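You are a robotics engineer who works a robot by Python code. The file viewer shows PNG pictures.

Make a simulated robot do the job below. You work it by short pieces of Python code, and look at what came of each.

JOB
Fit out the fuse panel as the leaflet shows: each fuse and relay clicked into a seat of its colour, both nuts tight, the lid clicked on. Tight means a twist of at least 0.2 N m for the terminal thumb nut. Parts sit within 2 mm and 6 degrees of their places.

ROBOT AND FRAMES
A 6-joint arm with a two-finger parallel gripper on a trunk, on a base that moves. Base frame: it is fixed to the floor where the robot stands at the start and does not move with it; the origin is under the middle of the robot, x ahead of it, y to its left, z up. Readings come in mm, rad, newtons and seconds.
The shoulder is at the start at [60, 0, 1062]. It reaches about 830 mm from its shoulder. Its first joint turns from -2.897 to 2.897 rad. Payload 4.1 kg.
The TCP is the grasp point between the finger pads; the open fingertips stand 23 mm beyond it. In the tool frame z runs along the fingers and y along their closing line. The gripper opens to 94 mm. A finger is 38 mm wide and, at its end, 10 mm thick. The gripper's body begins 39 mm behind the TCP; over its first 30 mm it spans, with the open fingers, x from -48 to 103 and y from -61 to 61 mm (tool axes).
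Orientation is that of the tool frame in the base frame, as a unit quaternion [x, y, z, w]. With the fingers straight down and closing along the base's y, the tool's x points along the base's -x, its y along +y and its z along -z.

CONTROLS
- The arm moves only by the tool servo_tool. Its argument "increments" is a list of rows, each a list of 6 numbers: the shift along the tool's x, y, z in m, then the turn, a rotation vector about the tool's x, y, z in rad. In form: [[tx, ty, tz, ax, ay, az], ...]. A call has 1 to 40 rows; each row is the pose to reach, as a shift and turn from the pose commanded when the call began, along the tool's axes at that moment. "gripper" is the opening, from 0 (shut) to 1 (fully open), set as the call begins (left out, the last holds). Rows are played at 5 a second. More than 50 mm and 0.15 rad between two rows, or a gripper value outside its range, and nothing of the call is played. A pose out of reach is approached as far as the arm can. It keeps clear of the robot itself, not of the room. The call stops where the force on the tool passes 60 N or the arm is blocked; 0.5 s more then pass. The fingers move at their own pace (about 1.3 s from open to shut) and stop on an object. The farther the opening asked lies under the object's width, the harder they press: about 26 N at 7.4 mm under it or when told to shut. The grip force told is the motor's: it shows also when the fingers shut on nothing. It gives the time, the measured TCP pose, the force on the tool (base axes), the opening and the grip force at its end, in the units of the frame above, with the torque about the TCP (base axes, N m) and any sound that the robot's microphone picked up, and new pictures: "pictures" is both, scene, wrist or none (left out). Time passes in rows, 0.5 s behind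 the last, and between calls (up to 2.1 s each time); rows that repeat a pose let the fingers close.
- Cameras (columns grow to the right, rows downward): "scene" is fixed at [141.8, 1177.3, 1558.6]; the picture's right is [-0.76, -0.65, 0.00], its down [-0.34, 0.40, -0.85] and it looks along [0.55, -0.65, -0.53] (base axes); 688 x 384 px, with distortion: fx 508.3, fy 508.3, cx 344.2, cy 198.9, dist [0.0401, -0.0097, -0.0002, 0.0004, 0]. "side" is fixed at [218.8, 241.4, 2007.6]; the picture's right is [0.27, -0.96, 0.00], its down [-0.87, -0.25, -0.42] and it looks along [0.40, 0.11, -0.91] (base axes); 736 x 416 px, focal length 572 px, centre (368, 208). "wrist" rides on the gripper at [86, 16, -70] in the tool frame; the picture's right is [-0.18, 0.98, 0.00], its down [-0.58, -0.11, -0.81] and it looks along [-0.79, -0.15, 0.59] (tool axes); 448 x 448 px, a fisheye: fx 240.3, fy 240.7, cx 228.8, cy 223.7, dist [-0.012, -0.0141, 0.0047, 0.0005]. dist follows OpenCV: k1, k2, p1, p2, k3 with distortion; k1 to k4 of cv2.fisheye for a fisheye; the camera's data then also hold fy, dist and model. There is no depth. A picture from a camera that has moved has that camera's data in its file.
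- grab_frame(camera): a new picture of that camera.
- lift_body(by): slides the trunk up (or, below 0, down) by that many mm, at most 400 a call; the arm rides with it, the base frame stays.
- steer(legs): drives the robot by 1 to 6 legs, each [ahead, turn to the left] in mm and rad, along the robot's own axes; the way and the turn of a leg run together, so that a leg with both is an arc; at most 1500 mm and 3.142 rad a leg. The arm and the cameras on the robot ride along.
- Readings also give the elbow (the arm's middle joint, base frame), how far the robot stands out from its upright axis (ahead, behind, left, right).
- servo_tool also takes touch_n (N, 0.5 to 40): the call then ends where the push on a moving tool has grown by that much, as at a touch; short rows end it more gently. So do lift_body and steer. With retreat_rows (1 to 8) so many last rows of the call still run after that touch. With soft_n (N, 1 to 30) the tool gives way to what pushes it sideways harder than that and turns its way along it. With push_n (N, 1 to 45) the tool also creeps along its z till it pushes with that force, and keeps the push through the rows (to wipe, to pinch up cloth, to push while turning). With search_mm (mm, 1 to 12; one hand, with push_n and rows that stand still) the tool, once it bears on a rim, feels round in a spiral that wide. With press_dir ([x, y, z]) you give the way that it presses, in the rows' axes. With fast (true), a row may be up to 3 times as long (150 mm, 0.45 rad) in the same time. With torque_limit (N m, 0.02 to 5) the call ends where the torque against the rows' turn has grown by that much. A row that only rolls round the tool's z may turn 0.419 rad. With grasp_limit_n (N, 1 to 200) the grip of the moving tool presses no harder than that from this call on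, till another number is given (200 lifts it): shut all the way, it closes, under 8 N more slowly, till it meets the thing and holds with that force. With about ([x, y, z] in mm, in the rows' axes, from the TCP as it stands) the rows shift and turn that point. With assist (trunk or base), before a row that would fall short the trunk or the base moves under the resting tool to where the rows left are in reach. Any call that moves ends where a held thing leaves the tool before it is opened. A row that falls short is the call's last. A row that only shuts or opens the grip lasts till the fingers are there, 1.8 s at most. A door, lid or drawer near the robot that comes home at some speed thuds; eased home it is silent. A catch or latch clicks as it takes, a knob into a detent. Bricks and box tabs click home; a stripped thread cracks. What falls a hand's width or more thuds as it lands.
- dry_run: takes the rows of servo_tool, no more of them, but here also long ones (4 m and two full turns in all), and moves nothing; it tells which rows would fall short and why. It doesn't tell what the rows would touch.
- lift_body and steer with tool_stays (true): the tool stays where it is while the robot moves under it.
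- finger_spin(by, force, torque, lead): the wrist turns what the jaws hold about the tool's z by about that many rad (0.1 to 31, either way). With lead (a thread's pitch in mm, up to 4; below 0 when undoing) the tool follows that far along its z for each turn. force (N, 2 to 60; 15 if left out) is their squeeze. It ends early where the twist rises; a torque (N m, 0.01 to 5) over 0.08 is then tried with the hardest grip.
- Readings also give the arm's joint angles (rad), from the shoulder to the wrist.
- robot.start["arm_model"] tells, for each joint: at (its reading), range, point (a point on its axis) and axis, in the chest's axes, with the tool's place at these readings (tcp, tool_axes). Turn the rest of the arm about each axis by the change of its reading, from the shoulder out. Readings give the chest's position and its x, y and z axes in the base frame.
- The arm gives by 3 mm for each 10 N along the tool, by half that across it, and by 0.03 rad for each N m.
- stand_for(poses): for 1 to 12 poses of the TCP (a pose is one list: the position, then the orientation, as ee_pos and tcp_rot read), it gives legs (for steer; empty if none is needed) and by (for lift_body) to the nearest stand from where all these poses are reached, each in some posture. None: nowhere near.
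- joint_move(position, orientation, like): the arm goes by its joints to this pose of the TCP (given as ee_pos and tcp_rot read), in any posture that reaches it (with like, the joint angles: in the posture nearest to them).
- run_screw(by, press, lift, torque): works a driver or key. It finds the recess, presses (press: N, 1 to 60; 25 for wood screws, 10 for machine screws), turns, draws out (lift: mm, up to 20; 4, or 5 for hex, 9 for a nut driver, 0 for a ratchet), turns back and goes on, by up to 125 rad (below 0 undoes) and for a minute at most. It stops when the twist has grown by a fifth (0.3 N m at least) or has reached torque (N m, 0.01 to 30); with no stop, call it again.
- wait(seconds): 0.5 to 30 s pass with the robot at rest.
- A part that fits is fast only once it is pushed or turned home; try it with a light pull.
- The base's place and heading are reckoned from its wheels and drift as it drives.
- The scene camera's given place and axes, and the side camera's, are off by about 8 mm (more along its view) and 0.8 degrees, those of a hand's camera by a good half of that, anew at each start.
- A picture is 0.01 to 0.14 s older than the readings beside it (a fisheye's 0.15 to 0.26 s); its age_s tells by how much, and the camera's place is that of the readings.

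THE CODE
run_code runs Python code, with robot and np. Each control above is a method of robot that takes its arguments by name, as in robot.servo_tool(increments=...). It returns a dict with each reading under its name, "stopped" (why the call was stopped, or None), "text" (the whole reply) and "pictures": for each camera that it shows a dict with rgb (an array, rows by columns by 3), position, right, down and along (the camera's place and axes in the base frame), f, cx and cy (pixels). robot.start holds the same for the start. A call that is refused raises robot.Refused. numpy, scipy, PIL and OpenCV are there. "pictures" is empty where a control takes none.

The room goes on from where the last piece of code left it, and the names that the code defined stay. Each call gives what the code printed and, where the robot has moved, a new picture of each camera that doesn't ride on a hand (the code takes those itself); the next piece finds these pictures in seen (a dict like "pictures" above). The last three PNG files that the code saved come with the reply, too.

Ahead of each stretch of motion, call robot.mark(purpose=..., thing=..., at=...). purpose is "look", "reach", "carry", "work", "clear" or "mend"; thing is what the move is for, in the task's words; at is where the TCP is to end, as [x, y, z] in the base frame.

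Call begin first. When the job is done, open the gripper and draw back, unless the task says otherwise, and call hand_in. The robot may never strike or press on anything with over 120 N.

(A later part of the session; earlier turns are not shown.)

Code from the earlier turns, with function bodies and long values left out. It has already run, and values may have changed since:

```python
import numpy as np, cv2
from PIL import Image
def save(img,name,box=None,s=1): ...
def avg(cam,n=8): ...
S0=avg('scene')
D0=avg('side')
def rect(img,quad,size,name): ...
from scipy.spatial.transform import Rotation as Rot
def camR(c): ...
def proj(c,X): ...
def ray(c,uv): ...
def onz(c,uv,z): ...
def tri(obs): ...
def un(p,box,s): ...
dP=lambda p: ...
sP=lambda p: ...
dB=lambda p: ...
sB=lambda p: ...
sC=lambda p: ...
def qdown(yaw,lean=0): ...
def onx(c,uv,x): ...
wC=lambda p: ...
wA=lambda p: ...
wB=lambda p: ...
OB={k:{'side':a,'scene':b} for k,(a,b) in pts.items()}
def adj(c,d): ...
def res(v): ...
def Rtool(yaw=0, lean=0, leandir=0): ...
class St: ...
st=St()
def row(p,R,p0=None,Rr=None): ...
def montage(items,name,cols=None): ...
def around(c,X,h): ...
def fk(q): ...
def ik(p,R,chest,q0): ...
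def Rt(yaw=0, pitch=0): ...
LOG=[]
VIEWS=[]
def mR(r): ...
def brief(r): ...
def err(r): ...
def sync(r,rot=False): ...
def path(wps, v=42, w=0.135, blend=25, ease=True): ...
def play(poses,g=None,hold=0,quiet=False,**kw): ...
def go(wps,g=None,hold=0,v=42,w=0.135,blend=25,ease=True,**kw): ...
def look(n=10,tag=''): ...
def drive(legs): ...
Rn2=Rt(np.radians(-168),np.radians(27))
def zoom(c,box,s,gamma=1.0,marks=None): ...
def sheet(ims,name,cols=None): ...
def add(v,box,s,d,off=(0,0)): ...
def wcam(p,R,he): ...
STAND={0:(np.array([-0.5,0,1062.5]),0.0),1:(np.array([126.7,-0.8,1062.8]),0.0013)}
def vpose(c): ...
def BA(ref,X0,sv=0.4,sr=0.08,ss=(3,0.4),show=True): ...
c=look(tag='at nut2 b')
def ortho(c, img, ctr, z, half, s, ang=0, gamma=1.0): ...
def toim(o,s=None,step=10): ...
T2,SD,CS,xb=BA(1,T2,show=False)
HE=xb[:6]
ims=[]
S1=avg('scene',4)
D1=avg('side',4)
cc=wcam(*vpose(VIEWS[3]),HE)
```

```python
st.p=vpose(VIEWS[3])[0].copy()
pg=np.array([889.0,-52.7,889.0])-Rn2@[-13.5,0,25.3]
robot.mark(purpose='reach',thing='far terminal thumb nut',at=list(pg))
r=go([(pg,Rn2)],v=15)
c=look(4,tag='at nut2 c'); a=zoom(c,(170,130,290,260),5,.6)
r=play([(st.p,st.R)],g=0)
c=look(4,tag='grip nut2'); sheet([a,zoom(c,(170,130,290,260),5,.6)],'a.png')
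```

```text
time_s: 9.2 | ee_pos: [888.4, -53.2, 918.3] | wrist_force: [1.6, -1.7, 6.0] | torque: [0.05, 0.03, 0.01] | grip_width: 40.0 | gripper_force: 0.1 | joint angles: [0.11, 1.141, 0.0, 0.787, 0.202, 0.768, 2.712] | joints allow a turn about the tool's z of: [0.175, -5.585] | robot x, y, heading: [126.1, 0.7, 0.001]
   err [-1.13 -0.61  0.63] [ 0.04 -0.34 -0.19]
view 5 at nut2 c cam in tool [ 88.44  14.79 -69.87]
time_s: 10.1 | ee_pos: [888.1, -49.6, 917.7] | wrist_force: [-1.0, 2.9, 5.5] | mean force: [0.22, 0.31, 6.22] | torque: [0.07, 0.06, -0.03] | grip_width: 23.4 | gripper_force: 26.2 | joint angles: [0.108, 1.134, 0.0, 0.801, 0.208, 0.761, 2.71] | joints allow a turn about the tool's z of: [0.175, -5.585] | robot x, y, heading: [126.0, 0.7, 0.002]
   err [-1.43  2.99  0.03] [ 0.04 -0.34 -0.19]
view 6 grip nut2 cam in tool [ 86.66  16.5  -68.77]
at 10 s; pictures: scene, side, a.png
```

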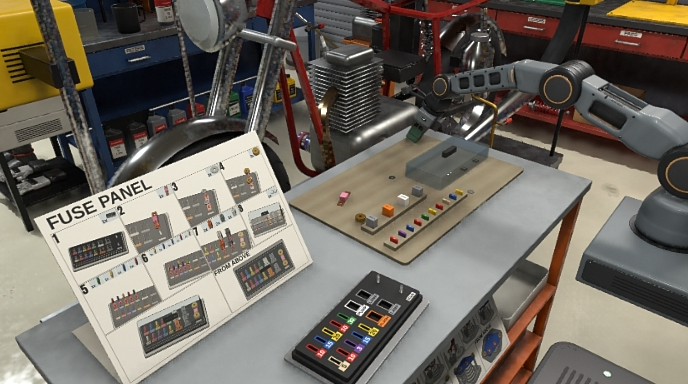

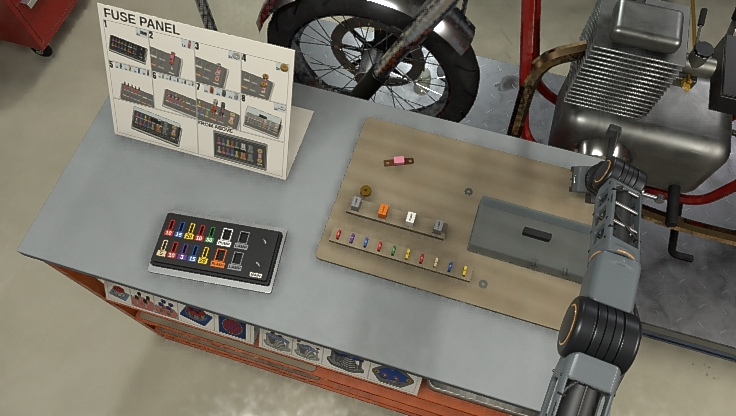

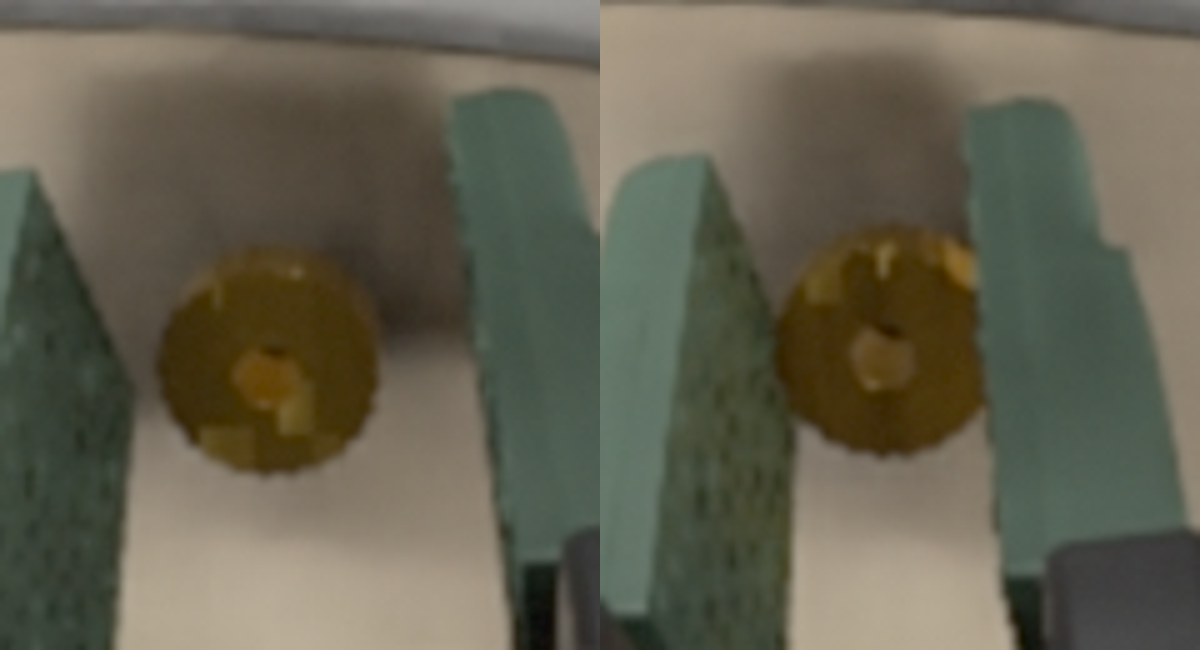

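```python
print('FK at touch',vpose(VIEWS[5])[0],vpose(VIEWS[6])[0])
Rc=Rt(np.radians(-125),np.radians(27))
robot.mark(purpose='carry',thing='far terminal thumb nut',at=[770,290,921])
r=go([(st.p+[-8,0,45],Rn2),([760,-35,1010],Rc)])
c=look(tag='carry nut2'); zoom(c,(0,0,448,448),2.5,.8).save('a.png')
S1=avg('scene',4); zoom(S1,(470,260,688,384),6).save('b.png')
```

```text
FK at touch [889.49 -52.65 918.72] [888.44 -50.58 918.64]
time_s: 12.4 | ee_pos: [759.2, -32.8, 1007.9] | wrist_force: [-0.9, 0.0, -0.5] | torque: [-0.01, 0.02, 0.01] | grip_width: 23.3 | gripper_force: 25.9 | joint angles: [0.188, 0.654, 0.0, 1.393, 0.532, 0.955, 1.712] | joints allow a turn about the tool's z of: [1.222, -4.712] | robot x, y, heading: [126.1, 0.7, 0.002]
   err [-0.8  2.2 -2.1] [-0.02 -0.14 -0.  ]
view 7 carry nut2 cam in tool [ 85.32  16.71 -70.8 ]
scene noise 0.6252209189891269
at 12 s; pictures: scene, side, a.png, b.png
```

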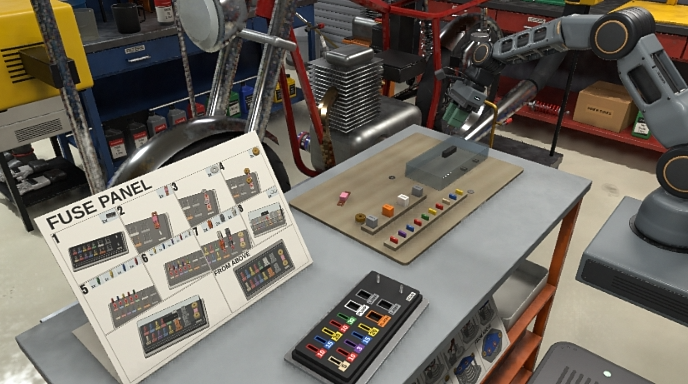

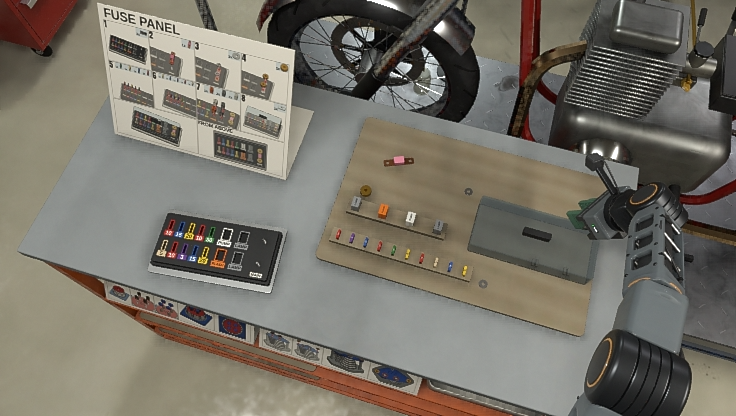

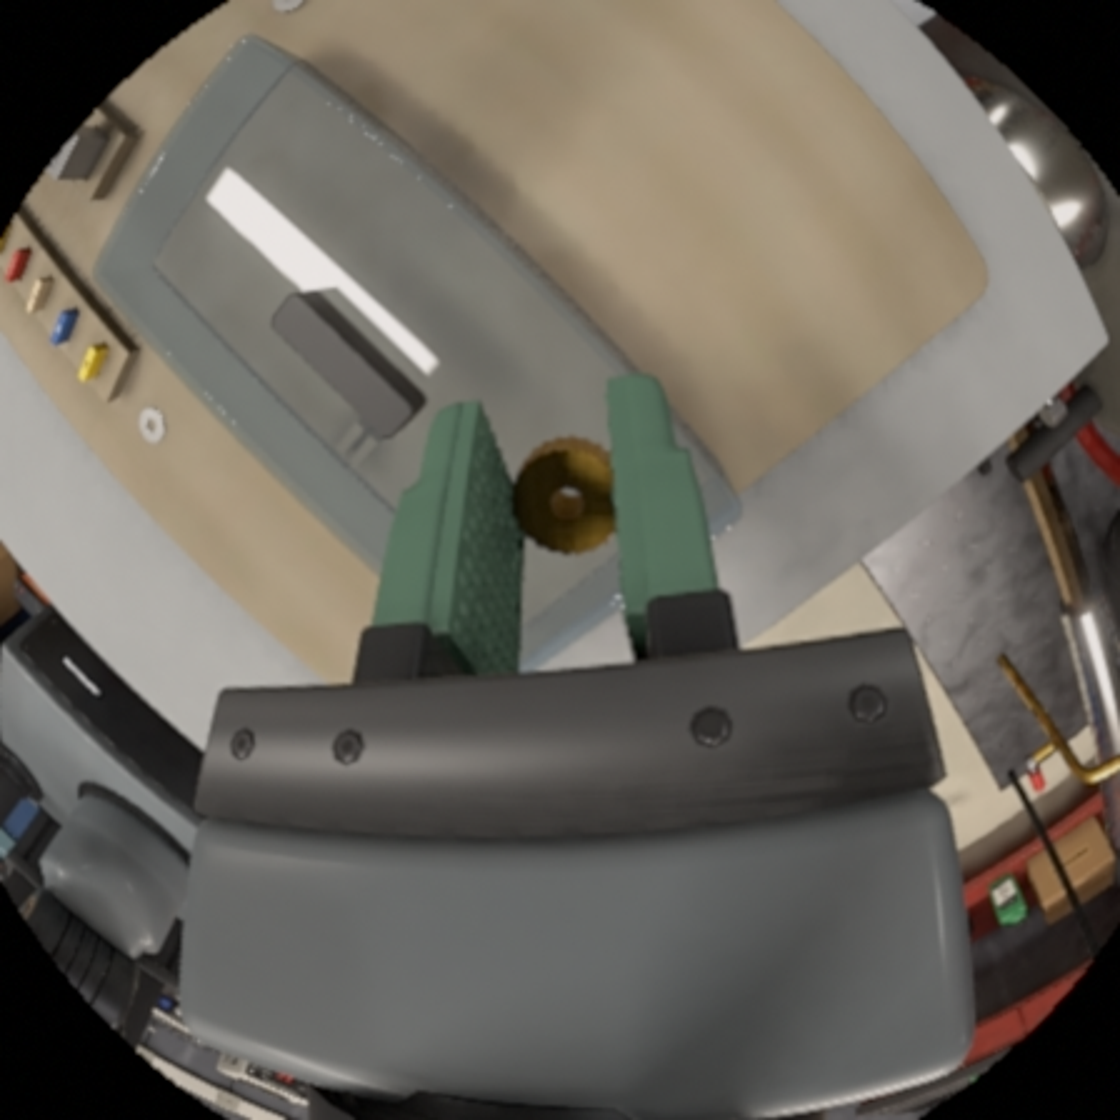

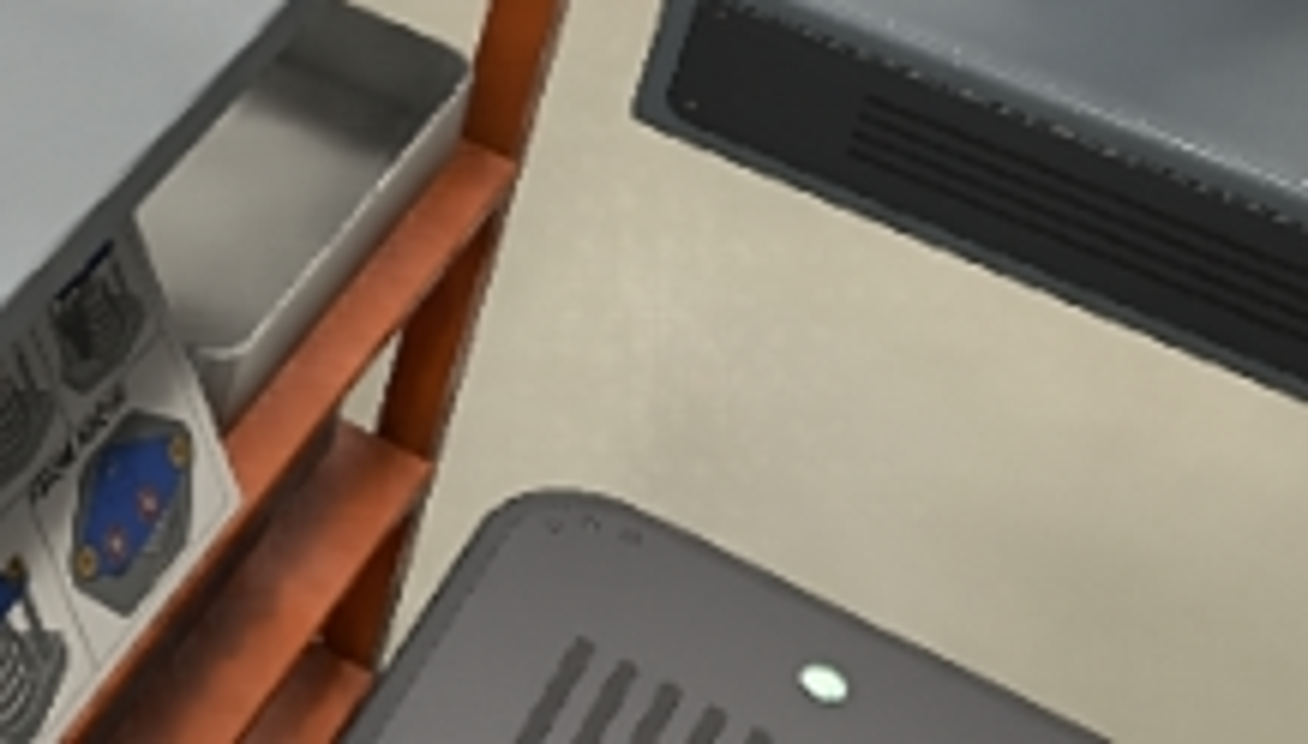

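```python
add(7,(0,0),2.5,{'wash2':(152,424),'tablec':(1109,341)})
T2,SD,CS,xb=BA(1,T2); HE=xb[:6]; Sc=CS['scene']; Dc=CS['side']
def ony(c,uv,y):
    d=ray(c,uv); t=(y-c['position'][1])/d[:,1]; return (c['position']+d*t[:,None]).squeeze()
sE=lambda p:un(p,(470,260),6)
print('leg',[ony(Sc,sE(p),-160) for p in [(570,0),(505,215),(440,450),(382,660)]])
print('shelf corners',[ony(Sc,sE(p),-128) for p in [(516,162),(430,465),(372,675)]])
for z in (180,200,220): print(z,'base front',[onz(Sc,sE(p),z) for p in [(470,535),(335,738)]],'right',[onz(Sc,sE(p),z) for p in [(700,535),(1100,735)]])
for z in (500,): print('shelf edge',[onz(Sc,sE(p),ony(Sc,sE((516,162)),-128)[2]) for p in [(516,170),(240,515),(65,735)]])
print('top edge',[onz(Sc,uv,T2['tablef'][2]) for uv in [(591,182),(500,282),(410,380)]])
for n in ['main','wash1','wash2','nut2','tablef']: print(n,T2[n],SD[n])
```

```text
cost 39.83091439501072 265
he [1.42 1.98 0.85] [-0.61 -0.63  0.24] sd [0.74 0.25 0.93] [0.08 0.12 0.1 ] finger [-0.75  0.71 -0.05]
stands [[ 2.53  0.55 -0.01]
 [-0.   -0.   -0.  ]]
views [0, 1, 2, 7] 
 [[ 0.04  0.01 -0.02 -0.03 -0.   -0.01]
 [ 0.08  0.17 -0.01  0.06 -0.01  0.06]
 [ 0.06 -0.18  0.46  0.02 -0.    0.12]
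 [-0.16 -0.03 -0.47  0.    0.03 -0.12]]
leg [array([ 406.27, -160.  ,  607.17]), array([ 406.85, -160.  ,  464.19]), array([ 404.93, -160.  ,  292.8 ]), array([ 403.26, -160.  ,  122.85])]
shelf corners [array([ 402.51, -128.  ,  524.85]), array([ 401.24, -128.  ,  309.89]), array([ 399.76, -128.  ,  142.41])]
180 base front [array([ 390.08, -226.4 ,  180.  ]), array([391.19, -40.15, 180.  ])] right [array([ 290.17, -313.51,  180.  ]), array([  82.73, -312.45,  180.  ])]
200 base front [array([ 386.45, -206.08,  200.  ]), array([387.55, -22.52, 200.  ])] right [array([ 287.98, -291.94,  200.  ]), array([  83.54, -290.89,  200.  ])]
220 base front [array([ 382.82, -185.76,  220.  ]), array([383.9 ,  -4.89, 220.  ])] right [array([ 285.8 , -270.36,  220.  ]), array([  84.35, -269.33,  220.  ])]
shelf edge [array([ 400.28, -122.11,  524.85]), array([407.75, 178.85, 524.85]), array([411.7 , 334.29, 524.85])]
top edge [array([ 398.09, -155.61,  879.1 ]), array([402.11, 377.03, 879.1 ]), array([406.9 , 693.33, 879.1 ])]
main [839.06 350.25 900.09] [1.24 1.14 1.55]
wash1 [808.66 185.25 889.5 ] [0.79 0.84 1.23]
wash2 [611.19 114.16 889.78] [0.68 0.73 1.22]
nut2 [897.1  -58.78 901.74] [0.55 0.44 1.38]
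tablef [ 399.18 -159.99  879.1 ] [1.12 1.22 1.66]
at 12 s; pictures: none, as the robot has not moved
```

```python
robot.mark(purpose='carry',thing='far terminal thumb nut',at=[770,290,921])
r=drive([[-120,0],[0,np.pi/2],[330,0],[0,-np.pi/2-0.011],[95,0]])
x,y,h=r['robot x, y, heading']; STAND[2]=(np.array([x,y,1062.5]),h)
c=look(tag='stand2'); zoom(c,(0,0,448,448),3,.8).save('a.png')
```

```text
time_s: 23.9
ee_pos: [743.7, 275.7, 1007.3]
tcp_rot: [0.871, 0.433, 0.21, -0.104]
wrist_force: [0.4, -0.1, -0.2]
torque: [-0.03, 0.0, 0.0]
grip_width: 23.3
gripper_force: 25.8
joint angles: [0.187, 0.656, 0.0, 1.391, 0.529, 0.956, 1.719]
elbow: [387.8, 279.8, 1286.8]
trunk travel left (down, up): [-492.0, 98.0]
robot x, y, heading: [113.5, 328.1, -0.037]
stands out: [694.0, 257.0, 276.0, 268.0]
chest position: [112.5, 331.7, 1061.0]
chest axes: [[0.9993, -0.0367, 0.0009], [0.0367, 0.9993, 0.0], [-0.0009, 0.0001, 1.0]]
view 8 stand2 cam in tool [ 85.65  16.42 -69.73]
at 24 s; pictures: scene, side, a.png
```

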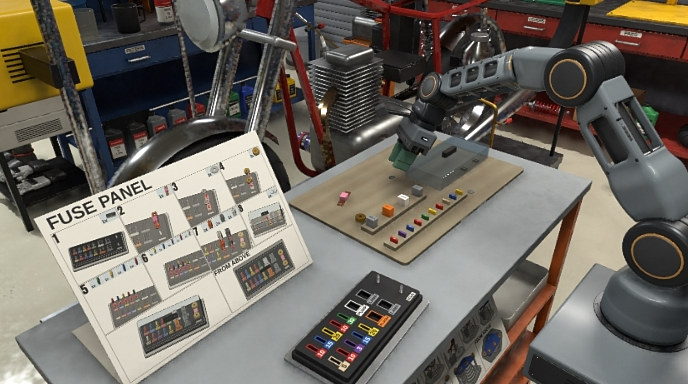

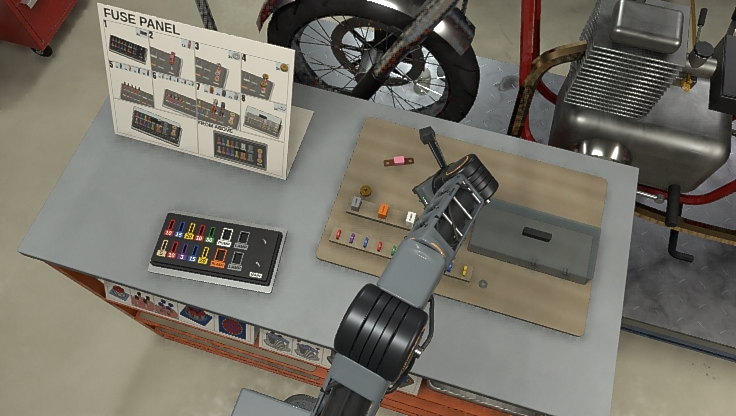

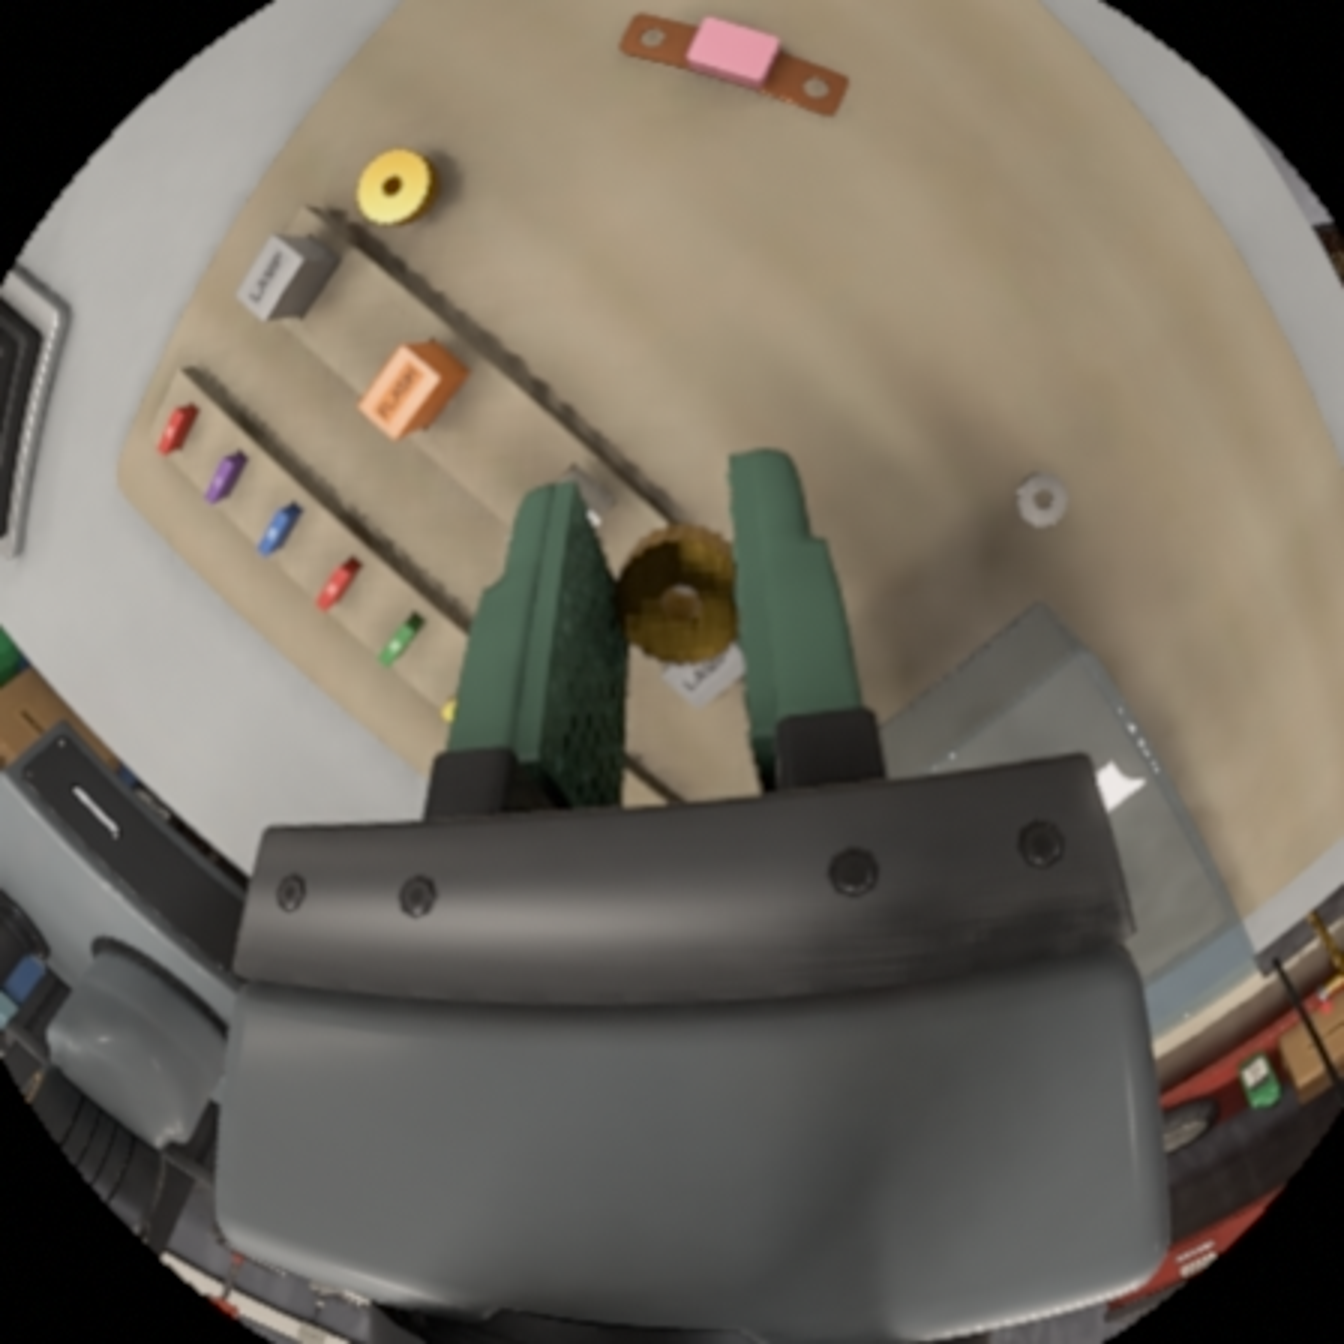

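```python
add(8,(0,0),3,{'wash1':(1043,499),'nut1':(392,186),'main':(735,47),'r1':(268,278),'r2':(399,392),'F0':(171,432),'mh1':(653,37)})
STAND[2]=(np.array([113.0,329.5,1062.5]),-0.0367)
T2,SD,CS,xb=BA(1,T2,ss=(15,2)); HE=xb[:6]
for n in ['main','wash1','wash2','nut1','mh1']: print(n,T2[n],SD[n])
```

```text
cost 43.30140641646251 288
he [1.61 2.05 0.9 ] [-0.61 -0.71  0.27] sd [0.73 0.25 0.92] [0.08 0.11 0.1 ] finger [-0.72  0.74 -0.04]
stands [[ 2.88  1.09 -0.03]
 [ 0.   -0.   -0.  ]
 [-9.11 -5.55 -0.27]]
views [0, 1, 2, 7, 8] 
 [[ 0.    0.   -0.04 -0.02  0.01 -0.  ]
 [ 0.11  0.2   0.    0.08 -0.02  0.04]
 [ 0.05 -0.22  0.69  0.03  0.01  0.12]
 [-0.13 -0.   -0.27  0.    0.03 -0.12]
 [-0.01 -0.   -0.3  -0.    0.02  0.  ]]
main [839.85 350.05 900.82] [1.1  1.09 1.51]
wash1 [808.92 184.66 890.42] [0.77 0.76 1.17]
wash2 [611.53 113.99 890.58] [0.67 0.72 1.17]
nut1 [745.16 400.89 902.71] [1.14 1.19 1.26]
mh1 [830.2  374.07 889.84] [1.15 1.13 1.53]
at 24 s; pictures: none, as the robot has not moved
```

```python
robot.mark(purpose='carry',thing='far terminal thumb nut',at=[790,290,921])
r=drive([[31,0.03]])
x,y,h=r['robot x, y, heading']; STAND[3]=(np.array([x,y,1062.5]),h)
c=look(tag='stand3'); zoom(c,(0,0,448,448),3,.8).save('a.png')
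```

```text
time_s: 24.9
ee_pos: [776.6, 293.2, 1007.1]
tcp_rot: [0.865, 0.445, 0.206, -0.107]
wrist_force: [-0.3, -0.8, -0.5]
torque: [0.0, 0.01, -0.02]
grip_width: 23.3
gripper_force: 26.2
joint angles: [0.187, 0.656, 0.0, 1.391, 0.529, 0.956, 1.719]
elbow: [418.4, 289.6, 1286.5]
trunk travel left (down, up): [-492.0, 98.0]
robot x, y, heading: [145.5, 331.2, -0.009]
stands out: [696.0, 259.0, 276.0, 268.0]
chest position: [144.5, 331.7, 1061.3]
chest axes: [[1.0, -0.0061, -0.0004], [0.0061, 1.0, -0.0001], [0.0004, 0.0001, 1.0]]
view 9 stand3 cam in tool [ 86.42  17.35 -70.39]
at 25 s; pictures: scene, side, a.png
```

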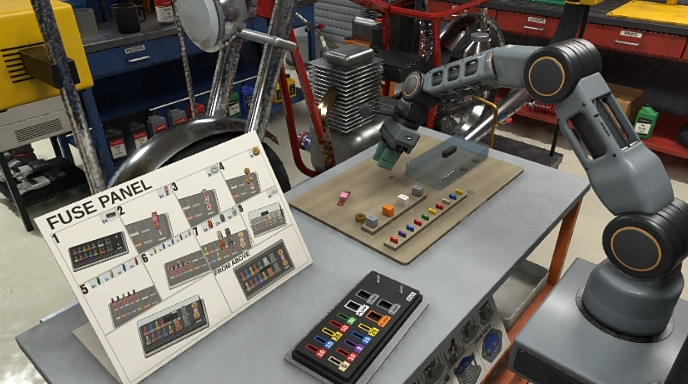

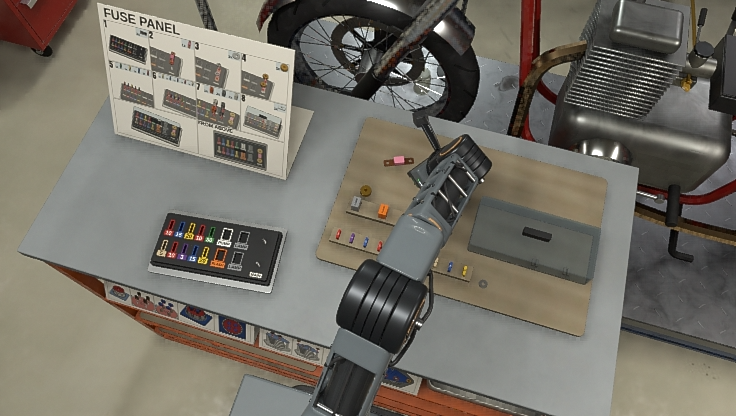

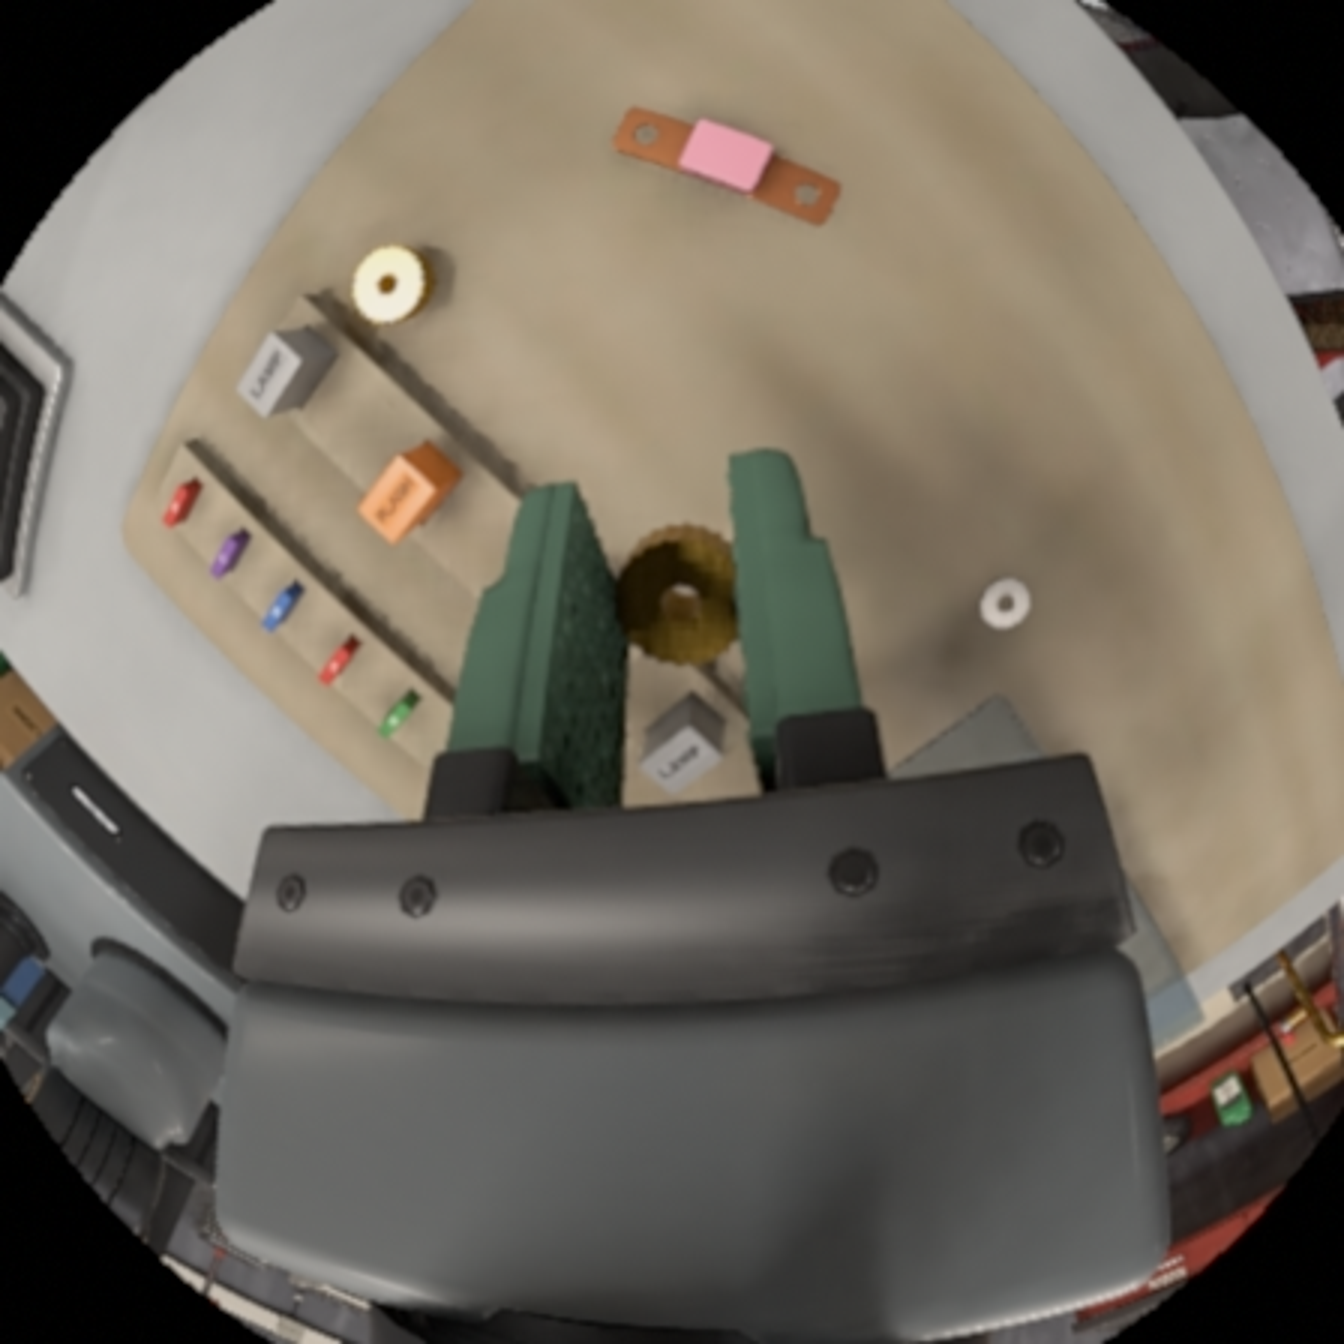

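```python
add(9,(0,0),3,{'wash1':(1005,603),'nut1':(387,284),'main':(727,154),'r1':(268,376),'r2':(394,503),'F0':(176,509),'mh1':(646,134),'r4':(680,763)})
add(9,(0,0),3,{'mh2':(807,195)}); add(8,(0,0),3,{'mh2':(817,88)}); OB['mh2']['side']=dB((442,243)); T2['mh2']=2*T2['main']-T2['mh1']-[0,0,22]
STAND[3]=(np.array([145.0,331.4,1062.5]),-0.0065)
T3,SD,CS,xb=BA(3,T2,ss=(15,2)); HE=xb[:6]
for n in T3: print(n,T3[n],SD[n])
sheet([zoom(VIEWS[9],(195,165,260,230),10,.6),zoom(VIEWS[7],(195,165,260,230),10,.6),zoom(VIEWS[9],(100,65,165,130),10,1),zoom(VIEWS[8],(100,30,165,95),10,1)],'a.png',2)
```

```text
cost 54.20202845322906 319
he [1.8  2.08 0.64] [-0.58 -0.68  0.23] sd [0.74 0.25 0.92] [0.08 0.11 0.11] finger [-0.67  0.82 -0.05]
stands [[17.25  7.41  0.22]
 [14.93  6.09  0.33]
 [ 3.84  1.39 -0.01]
 [-0.   -0.   -0.  ]]
views [0, 1, 2, 7, 8, 9] 
 [[ 0.01  0.01 -0.03 -0.02 -0.   -0.  ]
 [ 0.03  0.19  0.02  0.09 -0.01  0.04]
 [ 0.14 -0.2   0.53  0.02 -0.    0.13]
 [-0.16  0.01 -0.36  0.01  0.03 -0.13]
 [ 0.    0.   -0.84 -0.01  0.03 -0.  ]
 [-0.05 -0.08  0.53  0.01 -0.01  0.03]]
b10 [563.07 776.77 911.76] [1.58 1.68 1.65]
b15 [565.15 755.13 911.7 ] [1.54 1.64 1.64]
b20 [567.79 732.97 911.78] [1.49 1.59 1.64]
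b10b [569.89 711.   911.8 ] [1.44 1.54 1.64]
b30 [572.08 689.02 911.78] [1.39 1.49 1.63]
f5 [518.21 772.06 911.77] [1.57 1.72 1.65]
f10 [520.14 750.5  911.74] [1.53 1.68 1.64]
f3 [522.27 728.51 911.81] [1.48 1.63 1.64]
f15 [524.45 706.27 911.85] [1.44 1.59 1.64]
f20 [526.63 684.48 911.81] [1.4  1.54 1.63]
pump [575.69 657.1  911.62] [1.35 1.43 1.74]
lampb [579.01 621.05 911.29] [1.27 1.35 1.7 ]
flash [529.77 652.36 912.07] [1.35 1.47 1.74]
lampf [533.12 616.63 911.73] [1.28 1.4  1.71]
studb_top [580.03 576.39 929.09] [1.18 1.26 1.65]
studb_bot [580.29 574.81 909.31] [1.21 1.27 1.69]
studf_top [529.57 570.78 929.06] [1.19 1.32 1.66]
studf_bot [530.33 568.86 909.3 ] [1.22 1.33 1.69]
main [852.67 360.42 900.56] [0.64 0.64 1.47]
mh1 [842.98 384.48 889.55] [0.65 0.7  1.5 ]
wash1 [822.61 195.18 890.07] [0.64 0.66 1.17]
wash2 [625.28 123.23 890.24] [0.92 0.92 1.17]
nut1 [757.94 410.97 902.1 ] [0.63 0.72 1.25]
nut2 [912.5  -48.24 902.07] [1.22 1.05 1.26]
r1 [717.46 419.56 921.49] [0.68 0.74 1.19]
r2 [715.81 359.78 921.6 ] [0.62 0.62 1.19]
r3 [715.08 299.61 921.41] [0.68 0.76 1.19]
r4 [713.15 240.01 921.41] [0.6  0.62 1.17]
F0 [642.89 435.99 908.44] [0.79 0.83 1.22]
F9 [636.73 166.85 908.67] [0.85 0.88 1.24]
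handle [741.01  45.13 942.82] [1.3  1.2  1.81]
tablec [ 991.15 -161.01  879.46] [1.66 1.43 1.55]
tablef [ 414.48 -151.56  879.29] [1.78 1.81 1.58]
mh2 [861.39 336.58 891.62] [0.86 0.64 2.56]
at 25 s; pictures: a.png
```

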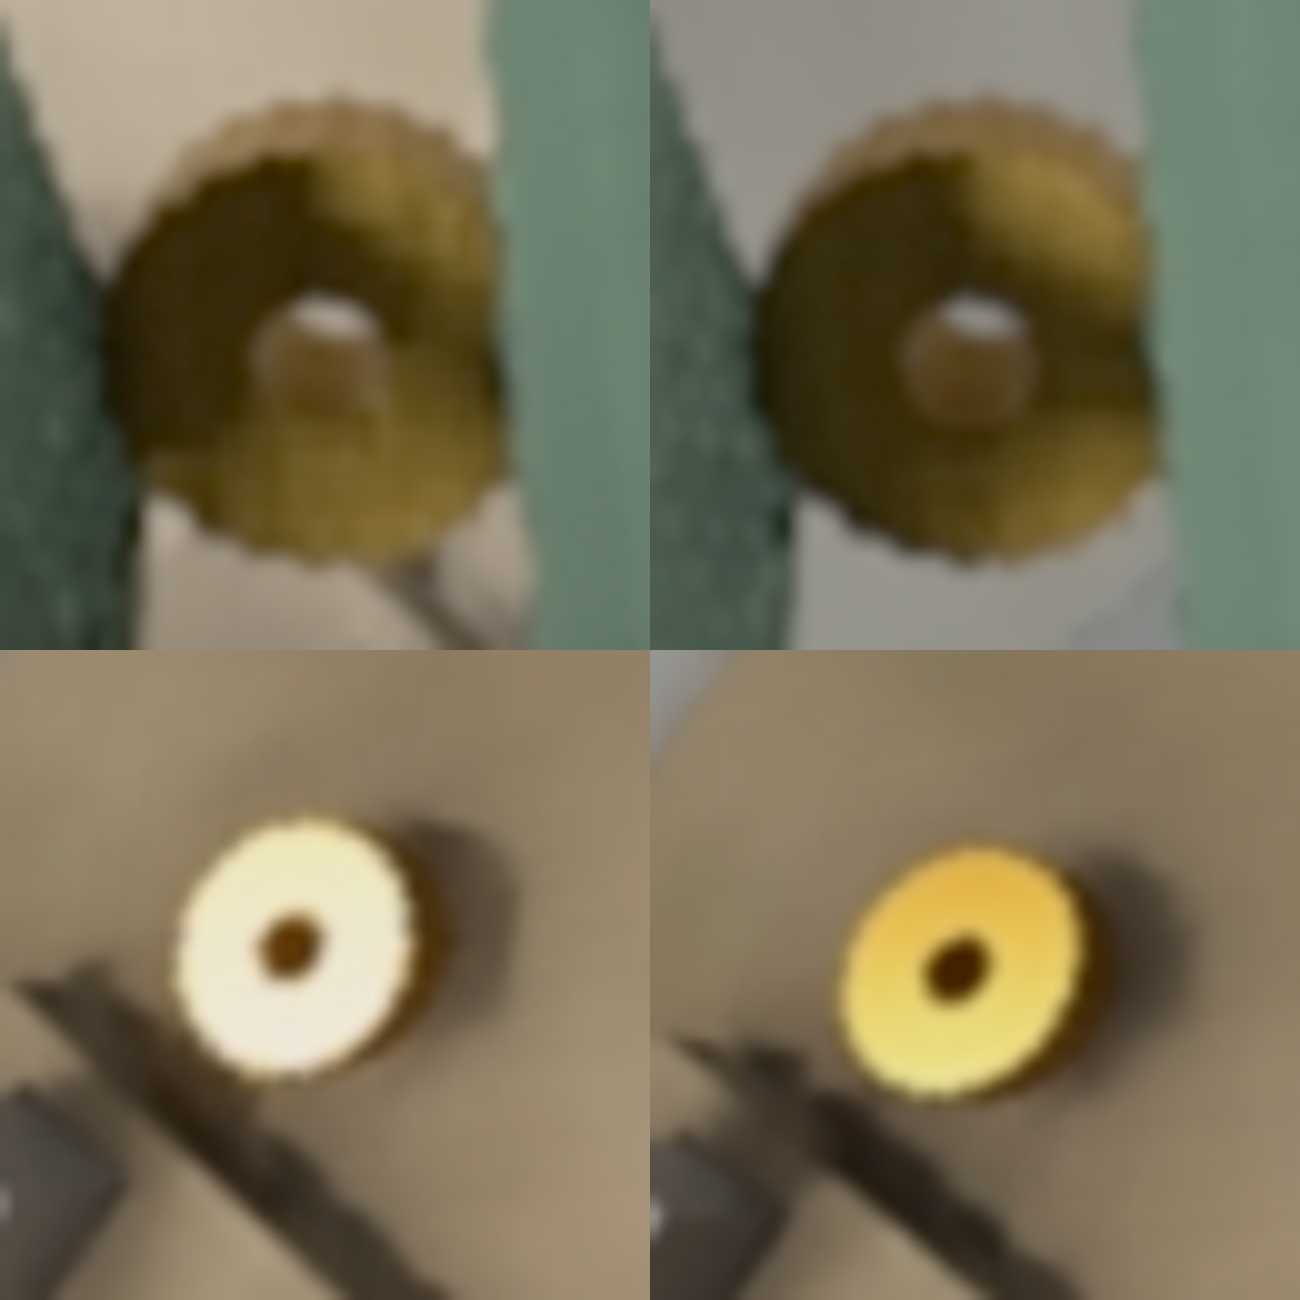

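```python
p,R=vpose(VIEWS[9]); st.p=p.copy(); st.R=R.copy(); print(p,np.degrees(Rot.from_matrix(R@Rt(np.radians(-125)-.008,np.radians(27)).T).as_rotvec()))
Rs=Rt(np.radians(-108),np.radians(27))
robot.mark(purpose='carry',thing='far terminal thumb nut',at=[790,285,919])
r=go([([790,285,945],Rs),([790,285,924],Rs)],blend=10,v=35)
c=look(tag='above set'); print(vpose(c)[0])
r=go([([790,285,917],Rs)],v=2,ease=False,touch_n=3)
c=look(tag='set nut2'); print(vpose(c)[0]); zoom(c,(0,0,448,448),3,.8).save('a.png')
```

```text
[ 777.03  293.24 1007.85] [-0.05 -0.04 -0.18]
time_s: 26.4 | ee_pos: [789.0, 285.8, 924.0] | wrist_force: [0.0, -1.0, -0.2] | torque: [0.0, 0.02, 0.02] | grip_width: 23.3 | gripper_force: 26.3 | joint angles: [0.206, 0.899, 0.0, 1.223, 0.548, 1.037, 1.389] | joints allow a turn about the tool's z of: [1.571, -4.363] | robot x, y, heading: [145.4, 331.2, -0.009]
   err [-1.   0.8  0. ] [-0.21  0.18 -0.38]
view 10 above set cam in tool [ 86.83  17.22 -70.95]
[790.08 285.95 924.94]
time_s: 27.5 | ee_pos: [789.6, 284.6, 917.7] | wrist_force: [-0.7, 0.3, 2.1] | torque: [0.04, 0.03, 0.0] | grip_width: 23.3 | gripper_force: 26.0 | joint angles: [0.208, 0.913, 0.0, 1.22, 0.552, 1.033, 1.372] | joints allow a turn about the tool's z of: [1.571, -4.363] | robot x, y, heading: [145.4, 331.2, -0.009]
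   err [-0.4 -0.4  0.7] [-0.02 -0.09  0.23]
view 11 set nut2 cam in tool [ 87.54  15.75 -69.61]
[789.85 285.15 917.96]
at 28 s; pictures: scene, side, a.png
```

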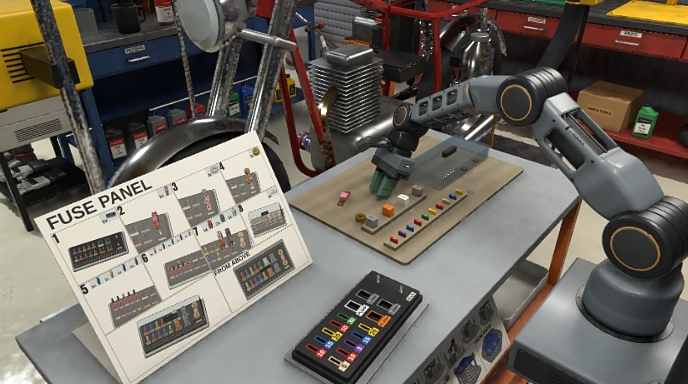

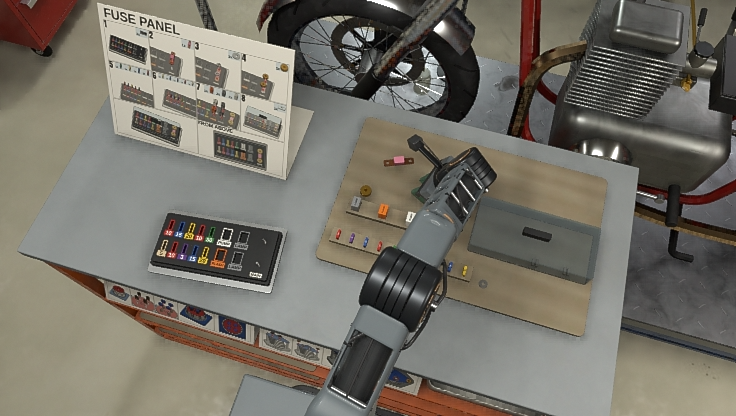

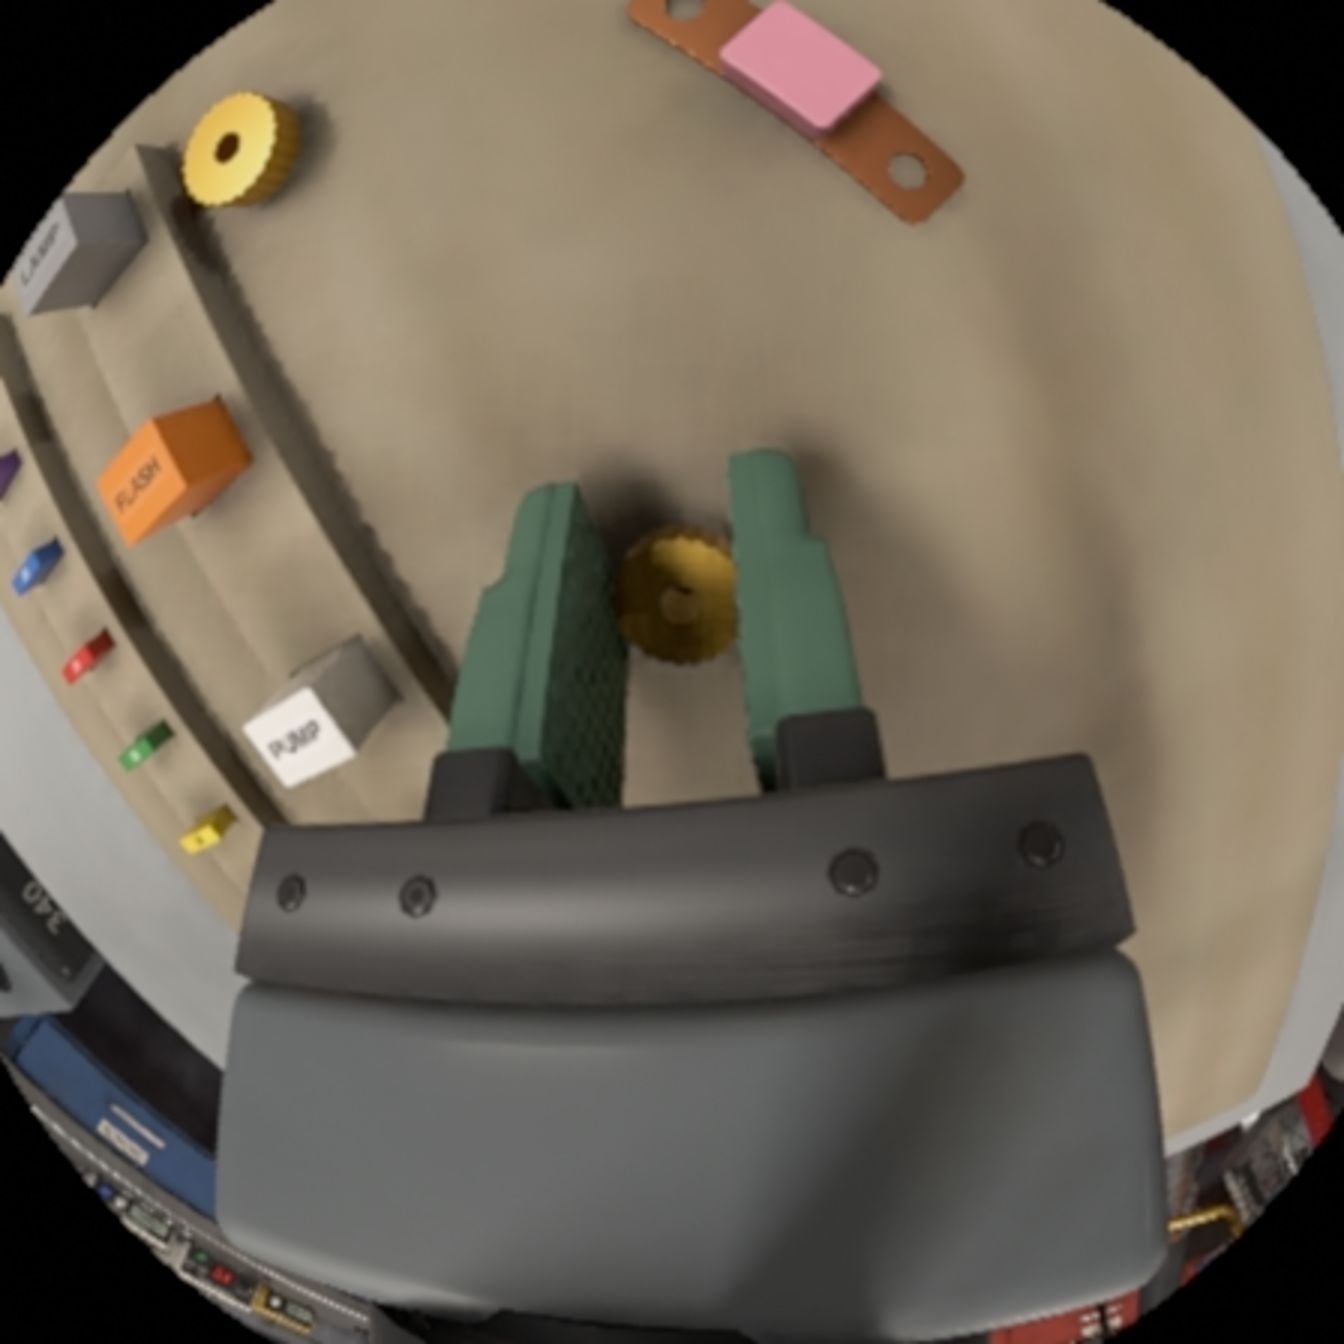

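```python
from scipy.optimize import minimize
def vcam(v): 
    return wcam(*vpose(VIEWS[v]),HE)
def samp(c,img,X):
    uv=proj(c,X).astype(np.float32); return cv2.remap(np.asarray(img,np.float32),uv[:,0][None],uv[:,1][None],cv2.INTER_CUBIC)[0]
def symc(c,img,X,rad,search=3,ang=0,rect=False):
    rx,ry=rad if hasattr(rad,'__len__') else (rad,rad)
    g=np.array([(a,b) for a in np.arange(-rx,rx+.01,.3) for b in np.arange(0.15,ry+.01,.3) if rect or (a/rx)**2+(b/ry)**2<=1])
    g=g@np.array([[np.cos(ang),np.sin(ang)],[-np.sin(ang),np.cos(ang)]]); g=np.c_[g,np.zeros(len(g))]
    def f(d):
        o=np.array(X,float)+[d[0],d[1],0]; A=samp(c,img,o+g); B=samp(c,img,o-g); v=np.r_[A,B].var(0).sum()
        return ((A-B)**2).mean(0).sum()/(v+20)
    gr=[(a,b) for a in np.arange(-search,search+.01,.5) for b in np.arange(-search,search+.01,.5)]
    d=gr[int(np.argmin([f(d) for d in gr]))]
    r=minimize(f,d,method='Nelder-Mead',options=dict(xatol=.01,fatol=1e-5,initial_simplex=np.array(d)+np.array([[0,0],[.3,0],[0,.3]])))
    o=np.array(X,float)+[r.x[0],r.x[1],0]; return o,r.fun
def obs(v,n,X,rad,store=True,**kw):
    c=vcam(v); o,f=symc(c,VIEWS[v]['rgb'],X,rad,**kw)
    if store: OB.setdefault(n,{})[v]=proj(c,o)[0]
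    print(v,n,o,o-X,round(f,3)); return o
for v in (9,10,11):
    obs(v,'mh2',[861.6,336.6,890],5.5); obs(v,'nut1',T3['nut1'],6)
obs(10,'mh1',[843,384.5,890],5.5); obs(9,'mh1',[843,384.5,890],5.5); obs(9,'wash1',T3['wash1'],8)
a=np.radians(111)
sheet([toim(ortho(vcam(v),VIEWS[v]['rgb'],(852.5,360.5),z,(20,40),8,a),8) for z in (890,900.5) for v in (9,10)],'a.png')
zoom(VIEWS[10],(0,0,448,448),3,.8).save('b.png')
```

```text
9 mh2 [861.63 336.95 890.  ] [0.03 0.35 0.  ] 0.323
9 nut1 [758.53 410.81 902.1 ] [ 0.6  -0.16  0.  ] 0.016
10 mh2 [861.11 338.13 890.  ] [-0.49  1.53  0.  ] 0.279
10 nut1 [758.62 411.22 902.1 ] [0.69 0.25 0.  ] 0.042
11 mh2 [860.83 338.39 890.  ] [-0.77  1.79  0.  ] 0.28
11 nut1 [757.75 411.9  902.1 ] [-0.18  0.93  0.  ] 0.041
10 mh1 [842.64 384.71 890.  ] [-0.36  0.21  0.  ] 1.358
9 mh1 [842.96 384.08 890.  ] [-0.04 -0.42  0.  ] 0.476
9 wash1 [822.65 195.66 890.07] [0.05 0.48 0.  ] 0.495
at 28 s; pictures: a.png, b.png
```

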